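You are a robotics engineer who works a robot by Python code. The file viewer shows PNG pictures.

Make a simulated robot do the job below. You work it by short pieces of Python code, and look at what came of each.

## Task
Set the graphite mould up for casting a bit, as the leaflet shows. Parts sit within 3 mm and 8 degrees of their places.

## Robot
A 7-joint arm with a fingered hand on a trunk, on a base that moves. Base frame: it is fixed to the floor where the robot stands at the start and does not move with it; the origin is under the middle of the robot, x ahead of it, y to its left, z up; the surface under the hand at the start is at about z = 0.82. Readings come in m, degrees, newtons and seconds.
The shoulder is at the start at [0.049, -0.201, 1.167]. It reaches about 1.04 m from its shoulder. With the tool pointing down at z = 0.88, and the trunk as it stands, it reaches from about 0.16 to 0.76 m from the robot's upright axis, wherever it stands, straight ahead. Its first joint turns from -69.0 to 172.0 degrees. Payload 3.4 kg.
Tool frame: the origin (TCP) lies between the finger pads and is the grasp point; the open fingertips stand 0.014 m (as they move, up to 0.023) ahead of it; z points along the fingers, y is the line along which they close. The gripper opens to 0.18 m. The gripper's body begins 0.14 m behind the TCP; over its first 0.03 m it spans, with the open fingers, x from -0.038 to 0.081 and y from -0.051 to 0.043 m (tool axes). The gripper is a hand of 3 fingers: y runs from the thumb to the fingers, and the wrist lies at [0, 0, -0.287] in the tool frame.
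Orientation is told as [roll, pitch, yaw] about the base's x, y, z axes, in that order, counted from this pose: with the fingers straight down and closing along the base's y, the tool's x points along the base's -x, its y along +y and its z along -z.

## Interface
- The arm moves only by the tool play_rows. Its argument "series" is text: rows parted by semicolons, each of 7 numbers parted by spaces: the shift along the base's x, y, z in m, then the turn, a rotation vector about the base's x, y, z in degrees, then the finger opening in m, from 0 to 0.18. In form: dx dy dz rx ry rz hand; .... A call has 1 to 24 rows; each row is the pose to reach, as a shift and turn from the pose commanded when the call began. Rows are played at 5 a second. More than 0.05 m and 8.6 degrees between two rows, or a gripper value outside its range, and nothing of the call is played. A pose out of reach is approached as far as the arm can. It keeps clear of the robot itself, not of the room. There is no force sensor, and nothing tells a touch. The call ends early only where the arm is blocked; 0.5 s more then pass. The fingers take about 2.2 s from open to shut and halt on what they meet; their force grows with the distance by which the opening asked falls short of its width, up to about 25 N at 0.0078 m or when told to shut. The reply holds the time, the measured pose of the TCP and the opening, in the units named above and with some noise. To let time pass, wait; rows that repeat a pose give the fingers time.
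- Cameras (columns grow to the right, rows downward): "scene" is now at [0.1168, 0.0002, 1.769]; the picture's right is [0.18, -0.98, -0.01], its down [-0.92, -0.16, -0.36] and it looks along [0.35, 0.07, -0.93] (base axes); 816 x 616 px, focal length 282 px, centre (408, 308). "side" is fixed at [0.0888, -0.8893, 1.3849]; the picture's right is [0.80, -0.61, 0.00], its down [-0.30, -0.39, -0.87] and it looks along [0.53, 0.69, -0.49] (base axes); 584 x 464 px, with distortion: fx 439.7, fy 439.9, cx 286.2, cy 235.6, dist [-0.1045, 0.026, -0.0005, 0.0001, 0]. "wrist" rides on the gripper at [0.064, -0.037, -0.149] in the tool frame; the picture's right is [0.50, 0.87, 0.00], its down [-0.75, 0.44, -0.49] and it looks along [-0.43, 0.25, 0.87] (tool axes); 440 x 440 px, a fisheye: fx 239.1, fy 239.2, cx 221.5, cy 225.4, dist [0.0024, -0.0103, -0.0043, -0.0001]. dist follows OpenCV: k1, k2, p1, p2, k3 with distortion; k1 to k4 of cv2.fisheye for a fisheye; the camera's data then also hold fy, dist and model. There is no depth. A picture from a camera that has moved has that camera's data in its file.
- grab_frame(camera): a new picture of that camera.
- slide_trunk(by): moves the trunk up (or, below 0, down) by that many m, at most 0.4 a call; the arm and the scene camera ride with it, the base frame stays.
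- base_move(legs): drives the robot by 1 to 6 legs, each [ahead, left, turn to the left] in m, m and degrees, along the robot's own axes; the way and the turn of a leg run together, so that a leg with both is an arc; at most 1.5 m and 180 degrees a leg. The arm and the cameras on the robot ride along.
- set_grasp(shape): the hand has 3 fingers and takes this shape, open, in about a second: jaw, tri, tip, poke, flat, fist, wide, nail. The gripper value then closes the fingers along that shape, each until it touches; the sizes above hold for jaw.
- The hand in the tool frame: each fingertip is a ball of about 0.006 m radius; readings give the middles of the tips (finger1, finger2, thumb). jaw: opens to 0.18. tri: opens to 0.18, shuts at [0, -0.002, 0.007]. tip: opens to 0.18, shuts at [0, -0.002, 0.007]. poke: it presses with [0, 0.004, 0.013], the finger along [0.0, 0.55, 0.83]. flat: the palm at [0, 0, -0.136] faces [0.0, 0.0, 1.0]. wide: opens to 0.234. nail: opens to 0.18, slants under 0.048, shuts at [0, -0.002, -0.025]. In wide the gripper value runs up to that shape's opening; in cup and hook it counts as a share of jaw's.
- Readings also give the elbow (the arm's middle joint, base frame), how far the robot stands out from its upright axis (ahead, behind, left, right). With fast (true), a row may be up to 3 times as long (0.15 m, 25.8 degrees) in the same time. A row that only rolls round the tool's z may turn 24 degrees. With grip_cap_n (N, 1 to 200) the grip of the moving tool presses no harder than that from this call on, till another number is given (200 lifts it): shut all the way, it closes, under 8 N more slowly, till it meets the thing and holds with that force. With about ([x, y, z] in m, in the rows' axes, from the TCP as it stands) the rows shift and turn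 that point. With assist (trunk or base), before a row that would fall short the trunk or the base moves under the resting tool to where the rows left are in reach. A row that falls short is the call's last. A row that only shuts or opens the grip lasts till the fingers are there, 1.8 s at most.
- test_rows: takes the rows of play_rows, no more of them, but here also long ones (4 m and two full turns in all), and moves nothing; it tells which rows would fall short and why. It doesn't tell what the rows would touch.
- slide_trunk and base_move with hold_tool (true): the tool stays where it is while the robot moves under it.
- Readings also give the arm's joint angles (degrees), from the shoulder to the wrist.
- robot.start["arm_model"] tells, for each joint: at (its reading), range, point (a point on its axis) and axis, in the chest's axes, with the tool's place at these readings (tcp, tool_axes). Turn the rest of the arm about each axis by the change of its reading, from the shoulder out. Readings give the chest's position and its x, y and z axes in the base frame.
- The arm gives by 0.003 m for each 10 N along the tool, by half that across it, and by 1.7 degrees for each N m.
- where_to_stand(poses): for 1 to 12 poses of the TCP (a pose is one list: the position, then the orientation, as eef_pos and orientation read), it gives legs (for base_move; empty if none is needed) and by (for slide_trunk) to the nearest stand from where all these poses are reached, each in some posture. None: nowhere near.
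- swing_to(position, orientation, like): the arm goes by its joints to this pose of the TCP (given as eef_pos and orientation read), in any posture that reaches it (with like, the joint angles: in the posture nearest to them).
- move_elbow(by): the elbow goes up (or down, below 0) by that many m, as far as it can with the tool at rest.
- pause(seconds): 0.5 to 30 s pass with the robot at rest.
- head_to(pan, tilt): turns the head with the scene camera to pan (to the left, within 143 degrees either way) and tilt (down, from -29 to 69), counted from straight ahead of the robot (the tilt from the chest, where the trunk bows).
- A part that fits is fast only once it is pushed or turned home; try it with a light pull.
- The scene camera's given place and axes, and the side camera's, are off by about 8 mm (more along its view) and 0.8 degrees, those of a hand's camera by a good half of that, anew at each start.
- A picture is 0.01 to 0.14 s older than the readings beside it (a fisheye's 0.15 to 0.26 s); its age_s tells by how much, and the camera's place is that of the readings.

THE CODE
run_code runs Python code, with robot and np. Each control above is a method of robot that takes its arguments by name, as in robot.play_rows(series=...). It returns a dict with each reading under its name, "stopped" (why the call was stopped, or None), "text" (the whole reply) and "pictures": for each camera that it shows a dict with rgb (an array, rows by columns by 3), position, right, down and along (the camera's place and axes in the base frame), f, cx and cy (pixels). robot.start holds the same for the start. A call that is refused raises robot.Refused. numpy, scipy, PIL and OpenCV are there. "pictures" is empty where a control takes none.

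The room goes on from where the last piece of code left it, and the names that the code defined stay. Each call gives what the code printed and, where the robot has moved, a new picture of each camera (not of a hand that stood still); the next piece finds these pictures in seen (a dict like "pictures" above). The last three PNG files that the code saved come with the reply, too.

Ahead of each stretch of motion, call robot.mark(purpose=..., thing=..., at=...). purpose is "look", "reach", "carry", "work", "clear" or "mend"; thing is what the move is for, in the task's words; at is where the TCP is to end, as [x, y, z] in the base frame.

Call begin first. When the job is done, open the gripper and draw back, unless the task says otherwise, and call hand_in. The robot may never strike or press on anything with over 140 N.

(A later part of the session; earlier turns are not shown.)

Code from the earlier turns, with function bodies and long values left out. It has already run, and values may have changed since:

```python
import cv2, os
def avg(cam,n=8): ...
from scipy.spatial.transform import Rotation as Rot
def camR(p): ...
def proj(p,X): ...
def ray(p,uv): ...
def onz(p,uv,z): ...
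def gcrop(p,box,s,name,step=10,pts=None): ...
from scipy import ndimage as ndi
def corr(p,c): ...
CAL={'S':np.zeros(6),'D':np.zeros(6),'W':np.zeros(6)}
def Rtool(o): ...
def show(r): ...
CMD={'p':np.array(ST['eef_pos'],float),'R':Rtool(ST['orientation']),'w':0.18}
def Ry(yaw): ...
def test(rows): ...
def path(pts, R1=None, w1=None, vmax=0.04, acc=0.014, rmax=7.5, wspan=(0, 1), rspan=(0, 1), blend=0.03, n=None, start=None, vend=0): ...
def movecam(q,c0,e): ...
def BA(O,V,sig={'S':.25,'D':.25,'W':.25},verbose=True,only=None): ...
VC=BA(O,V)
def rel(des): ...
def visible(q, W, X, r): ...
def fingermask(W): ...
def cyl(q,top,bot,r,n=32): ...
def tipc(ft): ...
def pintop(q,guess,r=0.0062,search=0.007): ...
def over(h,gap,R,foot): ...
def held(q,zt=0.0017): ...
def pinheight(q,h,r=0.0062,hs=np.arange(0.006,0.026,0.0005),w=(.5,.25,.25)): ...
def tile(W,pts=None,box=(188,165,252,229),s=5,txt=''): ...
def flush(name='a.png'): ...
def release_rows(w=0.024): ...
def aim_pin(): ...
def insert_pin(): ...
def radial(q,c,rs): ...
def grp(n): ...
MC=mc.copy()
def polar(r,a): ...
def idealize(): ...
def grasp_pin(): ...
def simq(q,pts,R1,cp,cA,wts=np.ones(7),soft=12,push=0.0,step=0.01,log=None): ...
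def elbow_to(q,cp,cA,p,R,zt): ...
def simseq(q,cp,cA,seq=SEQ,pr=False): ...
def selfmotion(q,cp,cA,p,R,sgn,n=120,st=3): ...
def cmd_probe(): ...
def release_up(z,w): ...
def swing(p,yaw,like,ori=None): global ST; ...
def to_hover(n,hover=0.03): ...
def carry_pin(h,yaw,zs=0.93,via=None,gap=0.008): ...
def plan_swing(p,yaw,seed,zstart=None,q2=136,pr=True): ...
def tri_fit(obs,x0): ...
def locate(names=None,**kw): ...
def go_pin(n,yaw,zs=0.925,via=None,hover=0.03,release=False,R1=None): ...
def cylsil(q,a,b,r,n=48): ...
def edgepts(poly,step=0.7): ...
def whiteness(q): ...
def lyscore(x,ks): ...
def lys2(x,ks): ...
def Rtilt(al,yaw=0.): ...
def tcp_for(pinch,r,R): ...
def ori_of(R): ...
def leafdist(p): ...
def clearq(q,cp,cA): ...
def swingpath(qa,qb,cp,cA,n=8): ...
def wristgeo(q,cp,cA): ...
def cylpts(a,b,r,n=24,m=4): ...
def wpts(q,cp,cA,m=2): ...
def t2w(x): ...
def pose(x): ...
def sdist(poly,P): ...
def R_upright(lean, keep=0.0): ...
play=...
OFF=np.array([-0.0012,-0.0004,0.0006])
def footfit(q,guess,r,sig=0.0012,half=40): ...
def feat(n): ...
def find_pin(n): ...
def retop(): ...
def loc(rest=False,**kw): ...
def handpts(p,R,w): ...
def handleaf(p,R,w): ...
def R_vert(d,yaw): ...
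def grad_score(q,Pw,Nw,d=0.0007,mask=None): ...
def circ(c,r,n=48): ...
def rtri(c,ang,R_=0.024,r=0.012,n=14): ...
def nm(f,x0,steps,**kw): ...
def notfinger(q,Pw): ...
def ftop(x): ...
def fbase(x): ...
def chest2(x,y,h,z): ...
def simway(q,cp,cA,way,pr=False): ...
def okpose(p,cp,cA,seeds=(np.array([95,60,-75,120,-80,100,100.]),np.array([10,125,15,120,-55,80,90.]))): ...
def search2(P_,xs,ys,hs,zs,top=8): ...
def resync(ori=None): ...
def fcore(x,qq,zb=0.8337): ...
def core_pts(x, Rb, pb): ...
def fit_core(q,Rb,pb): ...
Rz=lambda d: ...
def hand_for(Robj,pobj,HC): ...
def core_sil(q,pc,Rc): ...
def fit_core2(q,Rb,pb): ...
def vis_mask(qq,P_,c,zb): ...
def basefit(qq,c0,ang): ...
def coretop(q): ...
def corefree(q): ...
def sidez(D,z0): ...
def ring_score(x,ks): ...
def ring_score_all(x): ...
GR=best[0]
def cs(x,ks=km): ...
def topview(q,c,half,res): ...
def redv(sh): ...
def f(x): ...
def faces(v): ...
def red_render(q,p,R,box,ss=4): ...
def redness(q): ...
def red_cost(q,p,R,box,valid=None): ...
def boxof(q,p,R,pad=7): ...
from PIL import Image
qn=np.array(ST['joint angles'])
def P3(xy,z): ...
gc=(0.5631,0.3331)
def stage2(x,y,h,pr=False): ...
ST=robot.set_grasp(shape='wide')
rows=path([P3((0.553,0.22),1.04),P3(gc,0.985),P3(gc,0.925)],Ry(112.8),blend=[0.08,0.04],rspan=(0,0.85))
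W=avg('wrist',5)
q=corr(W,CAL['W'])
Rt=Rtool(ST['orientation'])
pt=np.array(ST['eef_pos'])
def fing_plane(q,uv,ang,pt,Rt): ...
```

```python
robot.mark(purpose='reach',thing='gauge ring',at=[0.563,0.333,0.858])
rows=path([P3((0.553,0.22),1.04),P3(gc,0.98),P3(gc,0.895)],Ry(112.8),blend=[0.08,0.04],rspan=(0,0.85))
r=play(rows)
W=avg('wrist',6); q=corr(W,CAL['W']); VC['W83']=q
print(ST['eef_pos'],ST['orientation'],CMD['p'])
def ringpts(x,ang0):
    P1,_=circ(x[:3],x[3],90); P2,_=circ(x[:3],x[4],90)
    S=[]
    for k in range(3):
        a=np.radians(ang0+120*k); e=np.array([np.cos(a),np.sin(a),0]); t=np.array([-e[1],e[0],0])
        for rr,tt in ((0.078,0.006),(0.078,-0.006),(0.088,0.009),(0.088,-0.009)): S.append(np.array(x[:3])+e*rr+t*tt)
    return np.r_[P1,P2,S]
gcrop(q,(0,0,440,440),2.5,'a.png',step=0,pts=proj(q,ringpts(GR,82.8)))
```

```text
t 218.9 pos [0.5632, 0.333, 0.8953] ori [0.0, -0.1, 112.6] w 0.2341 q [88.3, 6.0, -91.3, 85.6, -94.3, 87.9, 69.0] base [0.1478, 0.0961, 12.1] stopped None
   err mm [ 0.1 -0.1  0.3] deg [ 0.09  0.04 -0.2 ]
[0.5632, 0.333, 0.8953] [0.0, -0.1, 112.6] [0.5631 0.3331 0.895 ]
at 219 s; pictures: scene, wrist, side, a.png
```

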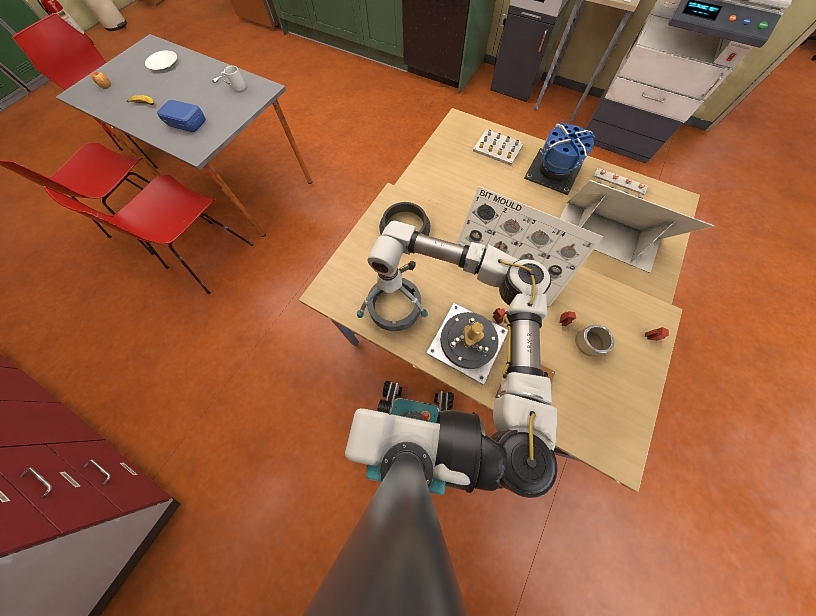

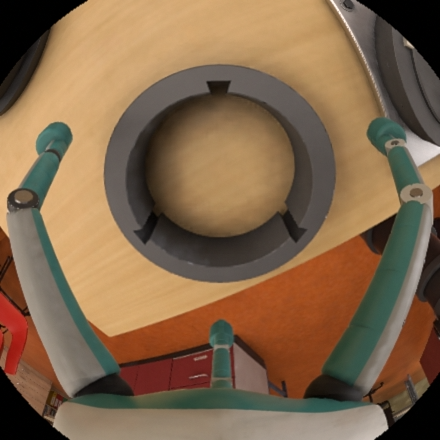

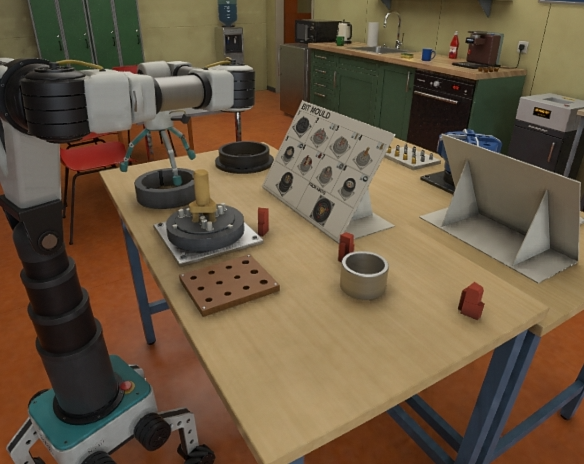

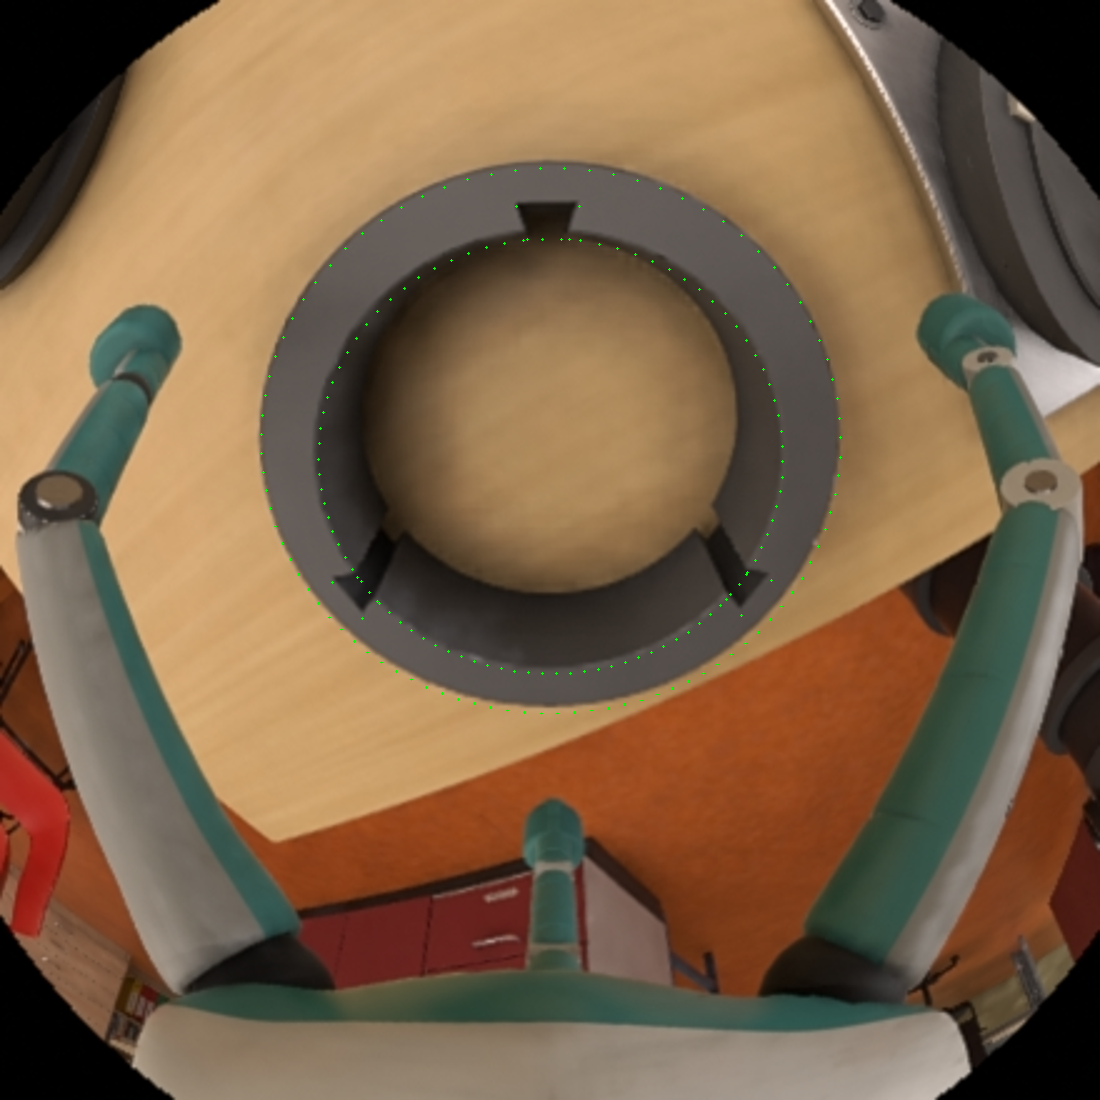

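```python
from scipy.optimize import minimize, least_squares
def edge_fit(q,Pw,Nw,rng=0.003,n=31):
    # offset along the normal of the strongest edge, per point
    s=np.linspace(-rng,rng,n); X=Pw[:,None,:]+s[None,:,None]*Nw[:,None,:]; uv=proj(q,X.reshape(-1,3))
    g=np.stack([ndi.map_coordinates(q['f32'][:,:,c],[uv[:,1],uv[:,0]],order=3,mode='nearest') for c in range(3)],-1).reshape(len(Pw),n,3)
    d=np.linalg.norm(np.gradient(g,axis=1),axis=2); i=np.clip(d.argmax(1),1,n-2); k=np.arange(len(Pw))
    a,b,c=d[k,i-1],d[k,i],d[k,i+1]; o=np.clip(0.5*(a-c)/np.minimum(a-2*b+c,-1e-9),-1,1)
    off=s[i]+o*(s[1]-s[0]); return off,b/(s[1]-s[0])/1000,proj(q,Pw+off[:,None]*Nw)
q=VC['W83']
x=np.r_[GR]; x[:2]+=0.0025*np.array([np.cos(np.radians(322.8)),np.sin(np.radians(322.8))])
for it in range(3):
    obs=[]
    for nm_,z,rr in (('o',x[2],x[3]),('i',x[2],x[4]),('b',0.8197,x[4])):
        Pw,Nw=circ([x[0],x[1],z],rr,120); ang=np.degrees(np.arctan2(Nw[:,1],Nw[:,0])); 
        ok=np.ones(120,bool) if nm_=='o' else np.abs((ang-82.8+60)%120-60)>8
        if nm_ in 'b': ok&=np.abs((ang-322.8+180)%360-180)>50
        if nm_ in 'i': ok&=np.abs((ang-322.8+180)%360-180)>0
        off,st,uv=edge_fit(q,Pw[ok],Nw[ok],0.002); obs.append(uv)
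    def res(x): return np.concatenate([np.linalg.norm(onz(q,uv,z)[:,:2]-x[:2],axis=1)-rr for uv,z,rr in zip(obs,(x[2],x[2],0.8197),(x[3],x[4],x[4]))])*1000
    s_=least_squares(res,x,loss='soft_l1',f_scale=0.2,x_scale=1e-3); x=s_.x; print(x,np.median(np.abs(s_.fun)))
GR2=x.copy()
ims=[]
for k in range(3):
    a=82.8+120*k; c=np.r_[x[:2]+0.083*np.array([np.cos(np.radians(a)),np.sin(np.radians(a))]),x[2]]
    # local rectification: radial up, tangential right
    e=np.array([np.cos(np.radians(a)),np.sin(np.radians(a)),0]); t=np.array([e[1],-e[0],0]); s=np.arange(-0.018,0.01801,0.0001)
    X=c+(-s)[:,None,None]*e+s[None,:,None]*t; uv=proj(q,X.reshape(-1,3)).astype(np.float32); n=len(s)
    im=np.clip(cv2.remap(q['f32'],uv[:,0].reshape(n,n),uv[:,1].reshape(n,n),cv2.INTER_CUBIC)*2,0,255).astype(np.uint8).copy()
    for j in range(0,n,20): cv2.line(im,(j,n-6),(j,n),(0,255,0),1); cv2.line(im,(0,j),(6,j),(0,255,0),1)
    cv2.line(im,(180,0),(180,n),(255,0,0),1); cv2.line(im,(0,180),(30,180),(255,0,0),1)
    ims.append(im)
Image.fromarray(np.hstack(ims)).save('a.png')
```

```text
[0.5664 0.3316 0.8735 0.0984 0.0774] 0.20872672636243483
[0.5665 0.3316 0.8735 0.0984 0.0774] 0.23409373580945275
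[0.5665 0.3316 0.8735 0.0984 0.0774] 0.2321357672449842
at 219 s; pictures: a.png
```

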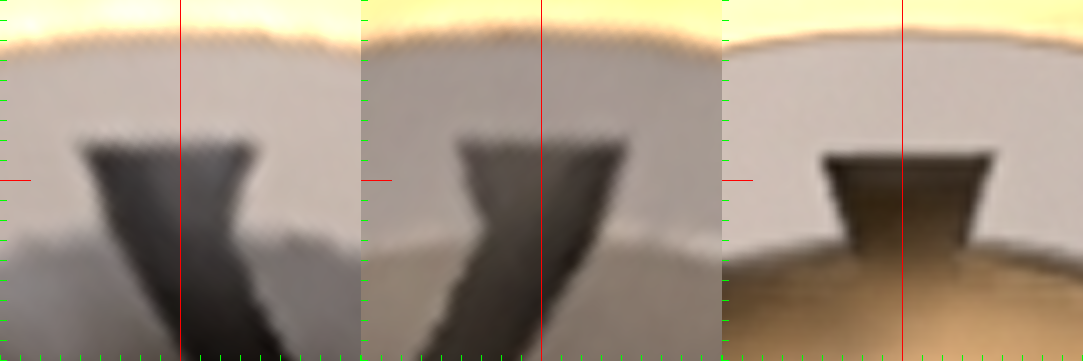

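```python
robot.mark(purpose='reach',thing='gauge ring',at=[0.566,0.332,0.858])
g=np.array([0.5659,0.3318,0.858])
rows=path([P3(g,0.882),g],blend=0.008,vmax=0.015,acc=0.008)
rows+=[(g,CMD['R'],0.19)]
r=play(rows,grip_cap_n=200); print(ST['fingertips'])
W=avg('wrist',6); VC['W84']=corr(W,CAL['W'])
gcrop(W,(0,0,440,440),2.5,'a.png',step=0)
```

```text
t 221.5 pos [0.5661, 0.3316, 0.8588] ori [-0.3, 0.0, 112.6] w 0.2088 q [85.6, 6.2, -93.3, 84.7, -97.0, 85.2, 68.4] base [0.1477, 0.0962, 12.1] stopped None
   err mm [ 0.2 -0.2  0.8] deg [ 0.12 -0.28 -0.2 ]
[[0.0908, 0.0521, 0.0003], [-0.09, 0.0521, 0.0007], [-0.0003, -0.1051, -0.0004]]
at 222 s; pictures: scene, wrist, side, a.png
```

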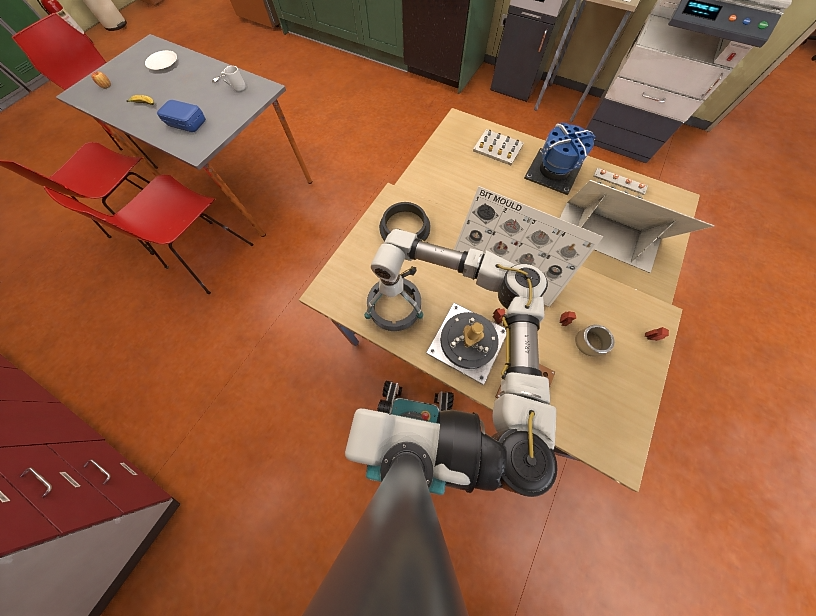

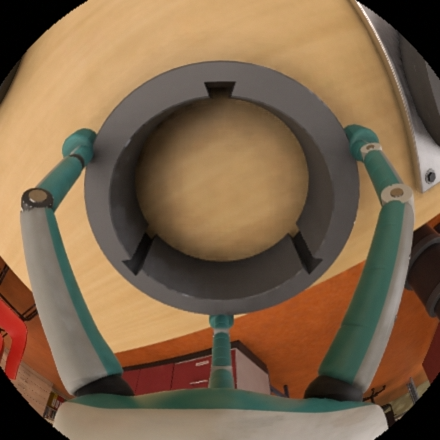

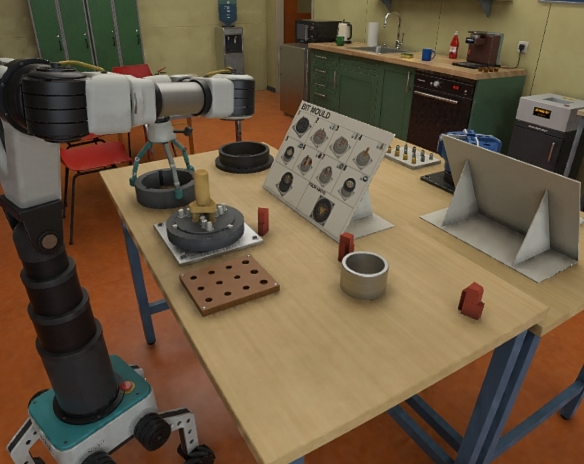

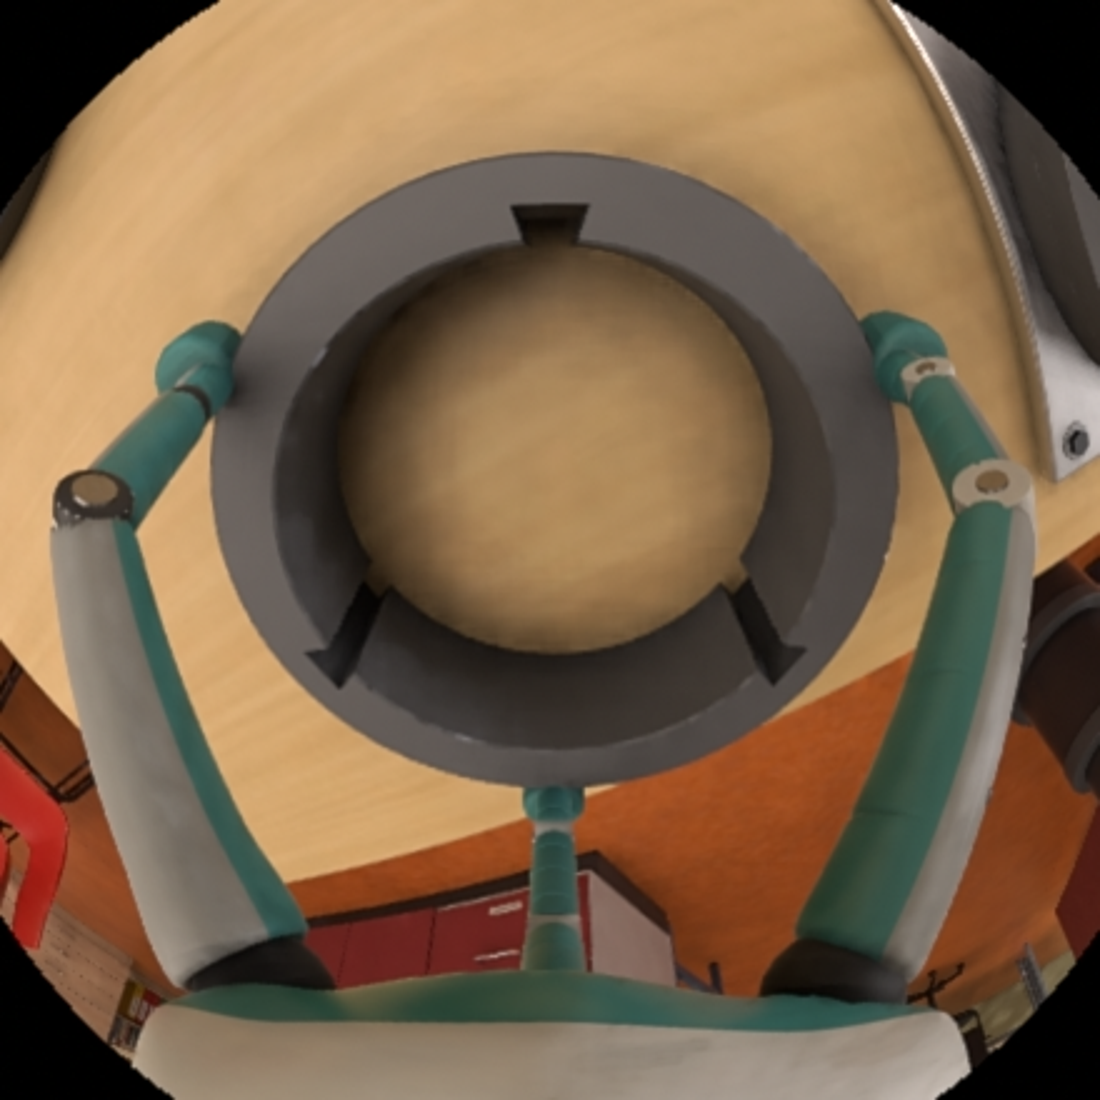

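```python
robot.mark(purpose='carry',thing='gauge ring',at=[0.534,0.032,0.902])
rows=path([P3(g,0.895)],vmax=0.012,acc=0.004)
r=play(rows); print(ST['fingertips'])
W=avg('wrist',6); VC['W85']=corr(W,CAL['W'])
a=np.clip(VC['W84']['f32'],0,255); b=np.clip(W['f32'],0,255)
im=np.stack([a.mean(2),b.mean(2),b.mean(2)],-1)*1.6
Image.fromarray(np.clip(im,0,255).astype('uint8')).resize((1100,1100),Image.BICUBIC).save('a.png')
```

```text
t 223.3 pos [0.5643, 0.3326, 0.8956] ori [-0.2, -0.1, 112.8] w 0.2089 q [88.3, 6.4, -91.3, 85.8, -94.4, 87.9, 68.9] base [0.1478, 0.0962, 12.1] stopped None
   err mm [-1.6  0.8  0.6] deg [ 0.17 -0.15 -0.  ]
[[0.0906, 0.0535, 0.0005], [-0.0904, 0.0539, 0.0007], [0.0001, -0.1036, 0.0004]]
at 223 s; pictures: scene, wrist, side, a.png
```

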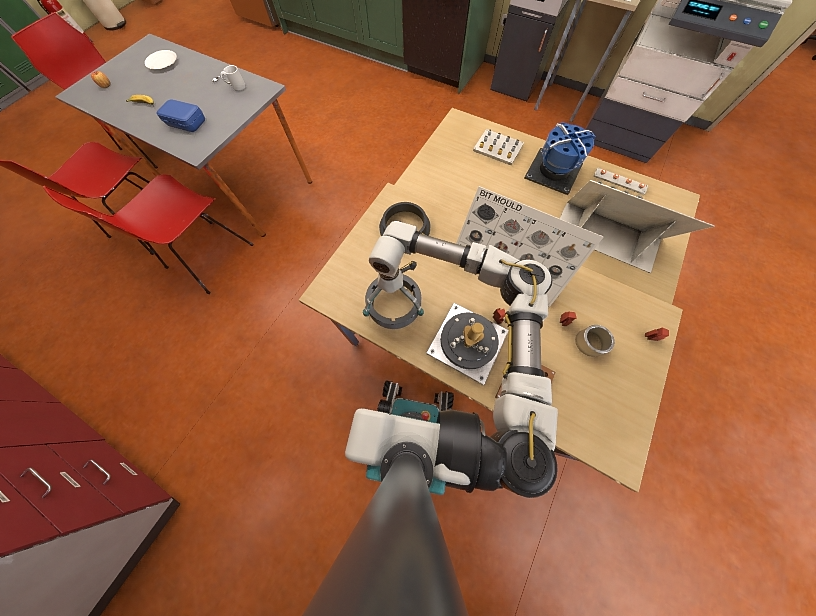

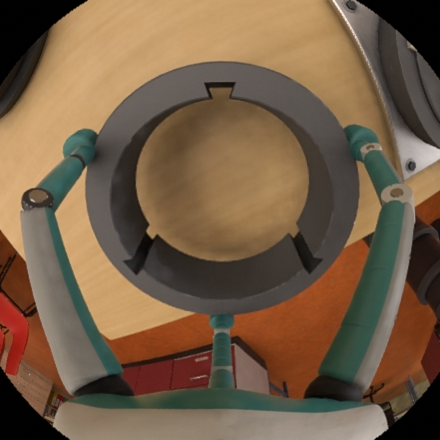

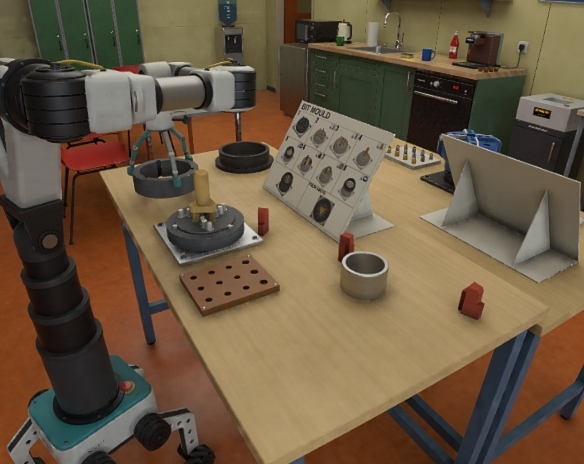

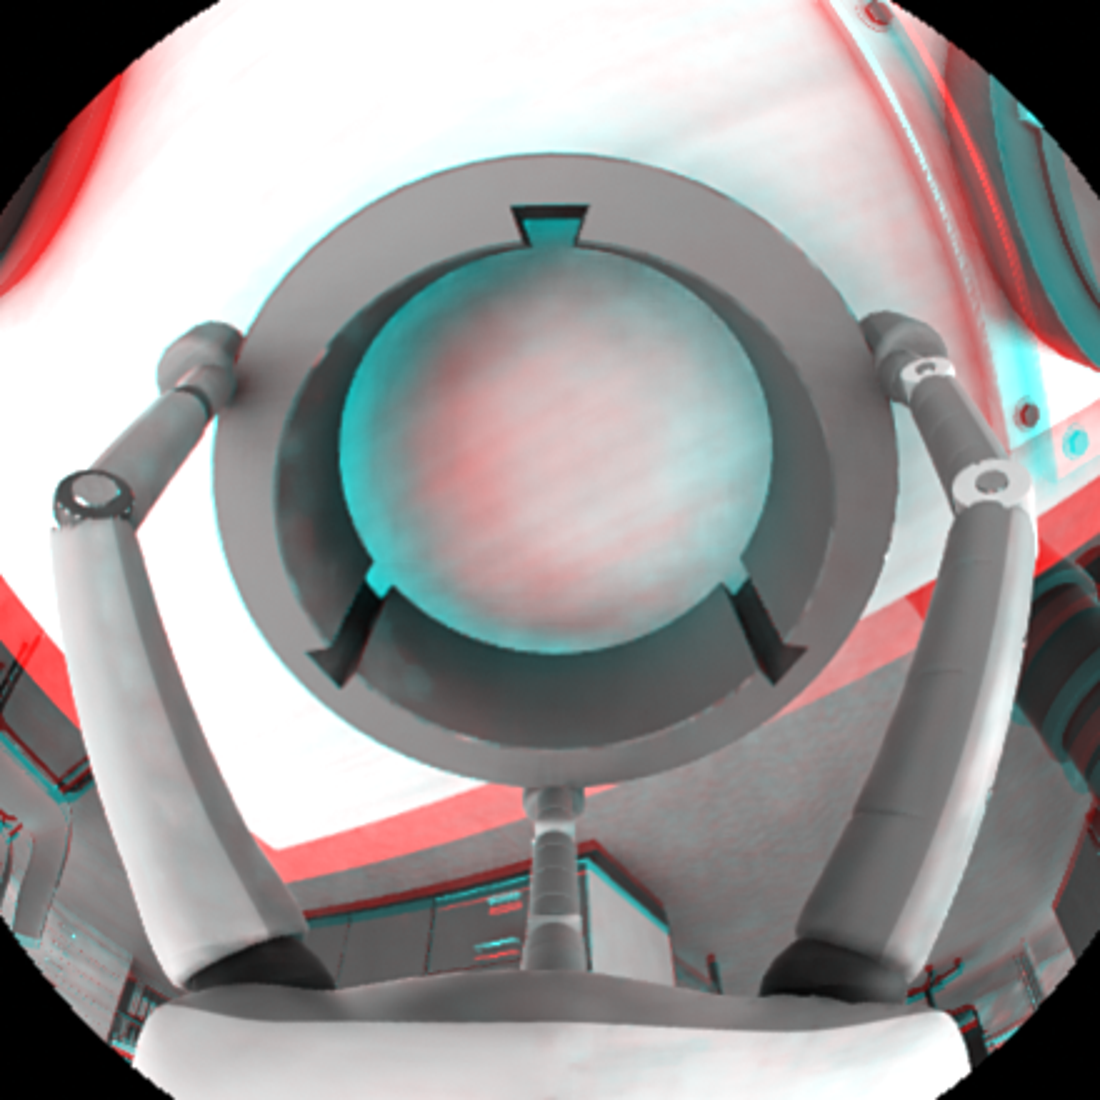

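```python
robot.mark(purpose='carry',thing='gauge ring',at=[0.534,0.032,0.902])
tgt=np.r_[MC[:2]-OFF[:2],0.925]
rows=path([P3((0.563,0.30),0.99),P3((0.556,0.22),1.06),P3(tgt,1.06),tgt],Ry(83.0),blend=[0.05,0.05,0.04],vmax=0.034,acc=0.009,rspan=(0.05,0.7))
print(len(rows)); test(rows)
for p_,R_,w_ in rows:
    d=np.linalg.norm(p_[:2]-MC[:2]); 
    if 0.05<d<0.14: print(round(d,3),round(p_[2]-0.039,3))
r=play(rows); print(ST['fingertips'])
W=avg('wrist',6); VC['W86']=corr(W,CAL['W'])
gcrop(W,(60,30,380,350),3.5,'a.png',step=20)
```

```text
20
every row is in reach
fingertips at the last pose, as now bent (base frame): [[0.471, -0.051, 0.925], [0.494, 0.129, 0.924], [0.638, 0.019, 0.925]]
0.122 1.021
0.089 1.021
0.056 1.021
t 227.8 pos [0.5348, 0.0332, 0.9248] ori [-0.2, 0.0, 83.1] w 0.2093 q [86.6, 53.1, -85.7, 126.7, -93.5, 91.9, 92.3] base [0.1478, 0.0962, 12.1] stopped None
   err mm [-0.6  0.7 -0.2] deg [-0.02 -0.2   0.1 ]
[[0.0893, 0.0525, -0.0001], [-0.0904, 0.0539, 0.0007], [0.0004, -0.1028, 0.0006]]
at 228 s; pictures: scene, wrist, side, a.png
```

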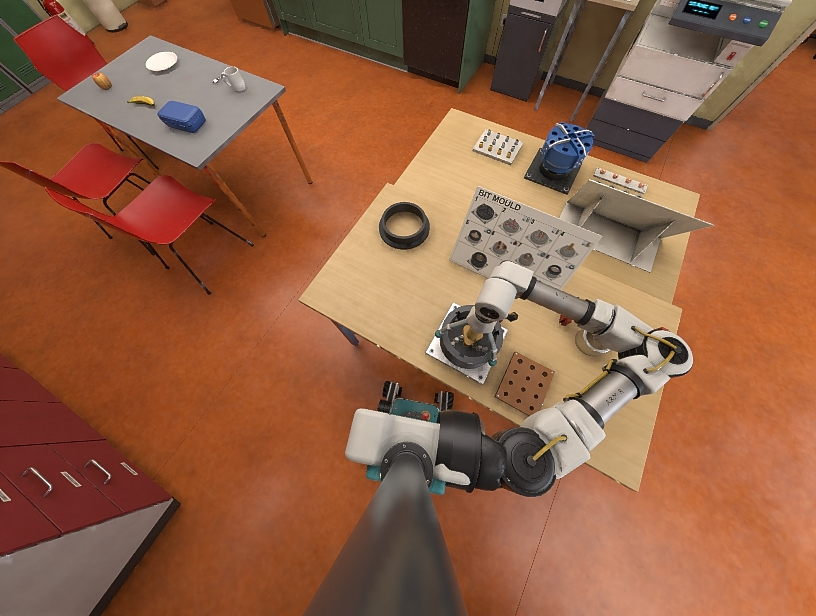

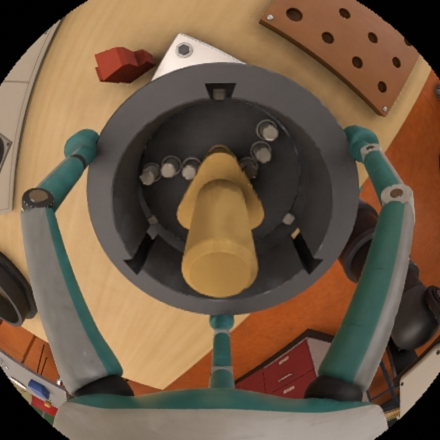

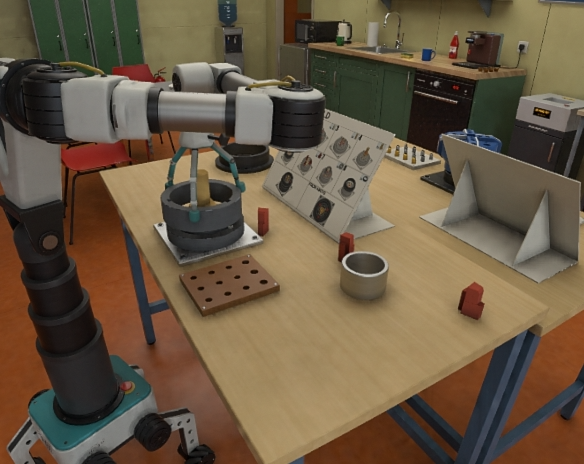

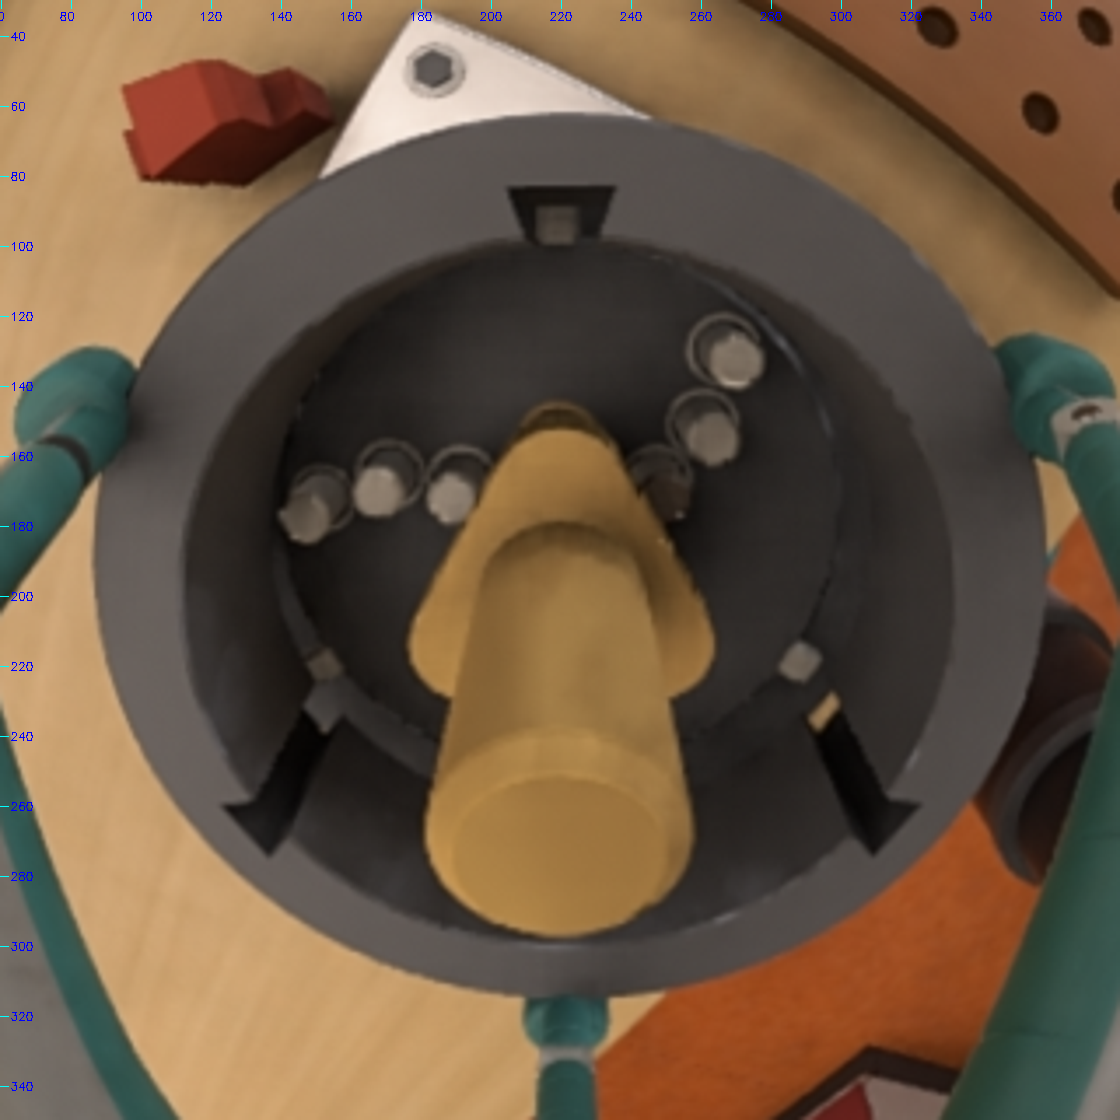

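```python
def slot_edges(a0,Ri,rs=0.0866,hn=0.0059,ho=0.0085):
    P=[];N=[]
    for k in range(3):
        a=np.radians(a0+120*k); e=np.array([np.cos(a),np.sin(a),0]); t=np.array([-e[1],e[0],0])
        for u in np.linspace(-0.006,0.006,7): P.append(e*rs+t*u); N.append(e)
        for sg in (1,-1):
            A=e*Ri+t*sg*hn; B=e*rs+t*sg*ho; d=(B-A)/np.linalg.norm(B-A); n=np.array([d[1],-d[0],0])*-sg
            for u in np.linspace(.25,.75,5): P.append(A+(B-A)*u); N.append(n)
    return np.array(P),np.array(N)
def ring_model(sh,bottom=True):
    Ro,Ri,H,rs,hn,ho=sh
    P1,N1=circ([0,0,0],Ro,120); P2,N2=circ([0,0,0],Ri,120); P3_,N3=circ([0,0,-H],Ri,120); ang=np.degrees(np.arctan2(N2[:,1],N2[:,0])); ok=np.abs((ang+60)%120-60)>8
    P4,N4=slot_edges(0,Ri,rs,hn,ho)
    ok3=ok&(np.abs((ang+180)%360-180)>45) if bottom else ok&False
    ok2=ok&(np.abs((ang+180)%360-180)>0)
    return np.r_[P1,P2[ok2],P3_[ok3],P4],np.r_[N1,N2[ok2],N3[ok3],N4],np.r_[np.zeros(120),np.ones(ok2.sum()),np.full(ok3.sum(),2),np.full(len(P4),3)]
def pose6(x): return np.array(x[:3]),Rot.from_rotvec([x[3],x[4],0]).as_matrix()@Rz(np.degrees(x[5]))
def fit_edges(q,x,model,sh,free_sh=(),rngs=(0.003,0.0015,0.001),fix=(),pr=True,maskf=None):
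    x=np.array(x,float); sh=np.array(sh,float); fs=list(free_sh); fx=[i for i in range(6) if i not in fix]
    for rg in rngs:
        P,N,lab=model(sh); t,R=pose6(x); Pw=t+P@R.T; Nw=N@R.T
        off,st,uv=edge_fit(q,Pw,Nw,rg); ok=(st>2.5)&(np.abs(off)<rg*.9)
        if maskf is not None: ok&=maskf(q,Pw)
        a=proj(q,Pw); tw=np.cross(R[:,2],Nw); tn=proj(q,Pw+tw*1e-4)-a; tn/=np.linalg.norm(tn,axis=1)[:,None]; nn=np.c_[tn[:,1],-tn[:,0]]
        wt=np.clip(st/8,0.3,1)*ok
        def res(z):
            x2=x.copy(); x2[fx]=z[:len(fx)]; s2=sh.copy(); s2[fs]=z[len(fx):]; P,_,_=model(s2); t,R=pose6(x2)
            return ((proj(q,t+P@R.T)-uv)*nn).sum(1)*wt
        s_=least_squares(res,np.r_[x[fx],sh[fs]],loss='soft_l1',f_scale=0.25,x_scale=np.r_[np.array([1e-3]*3+[1e-2]*3)[fx],[1e-3]*len(fs)])
        x[fx]=s_.x[:len(fx)]; sh[fs]=s_.x[len(fx):]
    if pr: print('pos',x[:3].round(4),'tilt',np.degrees(x[3:5]).round(2),'yaw',np.degrees(x[5]).round(2),'sh',sh.round(4),'res',[round(float(np.median(np.abs(s_.fun[(lab==l)&ok]))),2) if ((lab==l)&ok).any() else None for l in range(int(lab.max())+1)],ok.sum())
    return x,sh
RSH=[0.0984,0.0774,0.0538,0.0866,0.0059,0.0085]
x83,sh83=fit_edges(VC['W83'],[0.566,0.3317,0.8735,0,0,np.radians(322.8)],ring_model,RSH,free_sh=(1,2,3,4,5))
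x84,sh84=fit_edges(VC['W84'],[0.566,0.3317,0.8735,0,0,np.radians(322.8)],ring_model,RSH,free_sh=(1,2,3,4,5))
x85,sh85=fit_edges(VC['W85'],[0.5645,0.3325,0.9102,0,0,np.radians(322.8)],ring_model,RSH,free_sh=(1,2,3,4,5))
x86,_=fit_edges(VC['W86'],[0.535,0.033,0.9395,0,0,np.radians(293)],lambda s:ring_model(s,False),sh85)
x85b,_=fit_edges(VC['W85'],x85,lambda s:ring_model(s,False),sh85)
def incam(q,x):
    t,R=pose6(x); C=camR(q); return C@(t-q['position']),C@R
for k,x in (('W84',x84),('W85',x85),('W85',x85b),('W86',x86)): print(k,incam(VC[k],x)[0],Rot.from_matrix(incam(VC[k],x)[1]).as_rotvec(degrees=True).round(2))
k,W,q=loc(rest=True)
```

```text
pos [0.566  0.3314 0.8739] tilt [ 0.13 -0.56] yaw 322.84 sh [0.0984 0.0773 0.0535 0.0862 0.0059 0.0087] res [0.15, 0.33, 0.13, 0.24] 336
pos [0.5659 0.3323 0.8754] tilt [ 0.11 -0.13] yaw 322.94 sh [0.0984 0.0775 0.054  0.0862 0.0062 0.0089] res [0.12, 0.47, 0.17, 0.47] 330
pos [0.5642 0.3306 0.9092] tilt [-0.21  0.4 ] yaw 323.17 sh [0.0984 0.0773 0.0536 0.0863 0.006  0.0088] res [0.15, 0.36, 0.12, 0.48] 333
pos [0.5325 0.0323 0.9391] tilt [-0.01  0.9 ] yaw 293.46 sh [0.0984 0.0773 0.0536 0.0863 0.006  0.0088] res [0.18, 0.33, None, 0.23] 257
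pos [0.5641 0.3307 0.9093] tilt [-0.33  0.27] yaw 323.16 sh [0.0984 0.0773 0.0536 0.0863 0.006  0.0088] res [0.14, 0.38, None, 0.45] 254
W84 [-0.0003 -0.0048  0.1574] [-110.25  111.32   29.39]
W85 [-0.0002 -0.0048  0.1581] [-110.25  111.62   29.69]
W85 [-0.0002 -0.0047  0.1581] [-110.16  111.5    29.86]
W86 [-0.     -0.0044  0.159 ] [-110.63  111.56   30.02]
W83 n 5 med res 0.08 bad [] tcp [0.5344 0.0321 0.9246] -cmd [-1.  -0.3 -0.4] -read [-0.4 -1.1 -0.2] rot [0.14 0.08 0.01]
at 228 s; pictures: none, as the robot has not moved
```

```python
def key_model(sh):
    r0,r1,hw=sh; P=[];N=[]
    for k in range(3):
        a=np.radians(120*k); e=np.array([np.cos(a),np.sin(a),0]); t=np.array([-e[1],e[0],0])
        for u in np.linspace(-.6,.6,5):
            P+=[e*r0+t*u*hw,e*r1+t*u*hw,e*((r0+r1)/2+u*(r1-r0)/2)+t*hw,e*((r0+r1)/2+u*(r1-r0)/2)-t*hw]; N+=[-e,e,t,-t]
    return np.array(P),np.array(N),np.zeros(len(P))
def ringrep(q,x0):
    x,_=fit_edges(q,x0,lambda s:ring_model(s,False),sh85); t,R=pose6(x); b=t+R@[0,0,-sh85[2]]
    print('ring bottom',b.round(4),'-MC mm',((b[:2]-MC[:2])*1000).round(1))
    ims=[]
    for k in range(3):
        a=293+120*k; e=np.array([np.cos(np.radians(a)),np.sin(np.radians(a)),0]); tt=np.array([e[1],-e[0],0]); c=np.r_[MC[:2],0.87]+0.08*e; s=np.arange(-0.018,0.01801,0.0001)
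        X=c+(-s)[:,None,None]*e+s[None,:,None]*tt; uv=proj(q,X.reshape(-1,3)).astype(np.float32); n=len(s)
        im=np.clip(cv2.remap(q['f32'],uv[:,0].reshape(n,n),uv[:,1].reshape(n,n),cv2.INTER_CUBIC)*2.5,0,255).astype(np.uint8).copy()
        cv2.rectangle(im,(130,130),(230,230),(0,255,0),1)
        ek=np.array([np.cos(np.radians(120*k)),np.sin(np.radians(120*k)),0]); tk=np.array([-ek[1],ek[0],0])
        C=np.array([b+R@(ek*r_+tk*w_) for r_,w_ in ((0.0771,sh85[4]),(sh85[3],sh85[5]),(sh85[3],-sh85[5]),(0.0771,-sh85[4]))])
        pp=np.c_[180+(C-c)@tt*1e4,180-(C-c)@e*1e4]; cv2.polylines(im,[pp.round().astype(np.int32)],False,(255,0,0),1)
        ims.append(im)
    return x,b,np.hstack(ims)
qq=q
x,b,im1=ringrep(qq,x86)
xk,shk=fit_edges(qq,[MC[0],MC[1],0.87,0,0,np.radians(293)],key_model,[0.075,0.085,0.005],free_sh=(0,1,2),fix=(2,3,4),rngs=(0.002,0.0015))
Image.fromarray(im1).save('a.png')
```

```text
pos [0.5323 0.033  0.9391] tilt [0.07 1.09] yaw 293.39 sh [0.0984 0.0773 0.0536 0.0863 0.006  0.0088] res [0.17, 0.39, None, 0.26] 253
ring bottom [0.5313 0.0331 0.8855] -MC mm [-3.  1.]
pos [0.5341 0.0322 0.87  ] tilt [0. 0.] yaw 293.33 sh [0.075  0.0848 0.005 ] res [0.17] 53
at 228 s; pictures: a.png
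```

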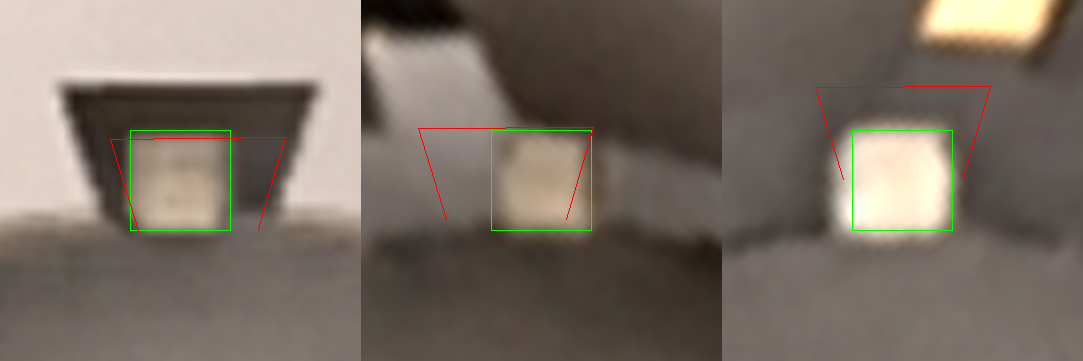

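```python
Wn=avg('wrist',16); qq=dict(qq); qq['f32']=Wn['f32']
x,b,_=ringrep(qq,x)
t,R=pose6(x)
Pb,Nb=circ([0,0,-sh85[2]],sh85[1],72); Ps,_=slot_edges(0,0.0771,*sh85[3:]); Ps=Ps-[0,0,sh85[2]]
en=np.clip((qq['f32']/110)**0.7*255,0,255).astype(np.uint8)
gcrop(en,(120,70,325,275),5.5,'a.png',step=20,pts=proj(qq,t+np.r_[Pb,Ps[::2]]@R.T))
gcrop(en,(120,70,325,275),5.5,'b.png',step=20)
Dn=avg('side',10); Dq=dict(VC['D0']); Dq['f32']=Dn['f32']; Dq['rgb']=Dn['rgb']
Po,_=circ([0,0,-sh85[2]],sh85[0],60); Pt,_=circ([0,0,0],sh85[0],60); Pm,_=circ([MC[0],MC[1],0.863],0.0996,60)
gcrop(np.clip(Dn['f32']*1.8,0,255).astype('uint8'),(145,165,265,265),9,'c.png',step=20,pts=proj(Dq,np.r_[t+np.r_[Po,Pt]@R.T,Pm]))
```

```text
pos [0.5323 0.033  0.9391] tilt [0.08 1.09] yaw 293.39 sh [0.0984 0.0773 0.0536 0.0863 0.006  0.0088] res [0.16, 0.36, None, 0.26] 251
ring bottom [0.5313 0.0331 0.8855] -MC mm [-3.  1.]
at 228 s; pictures: a.png, b.png, c.png
```

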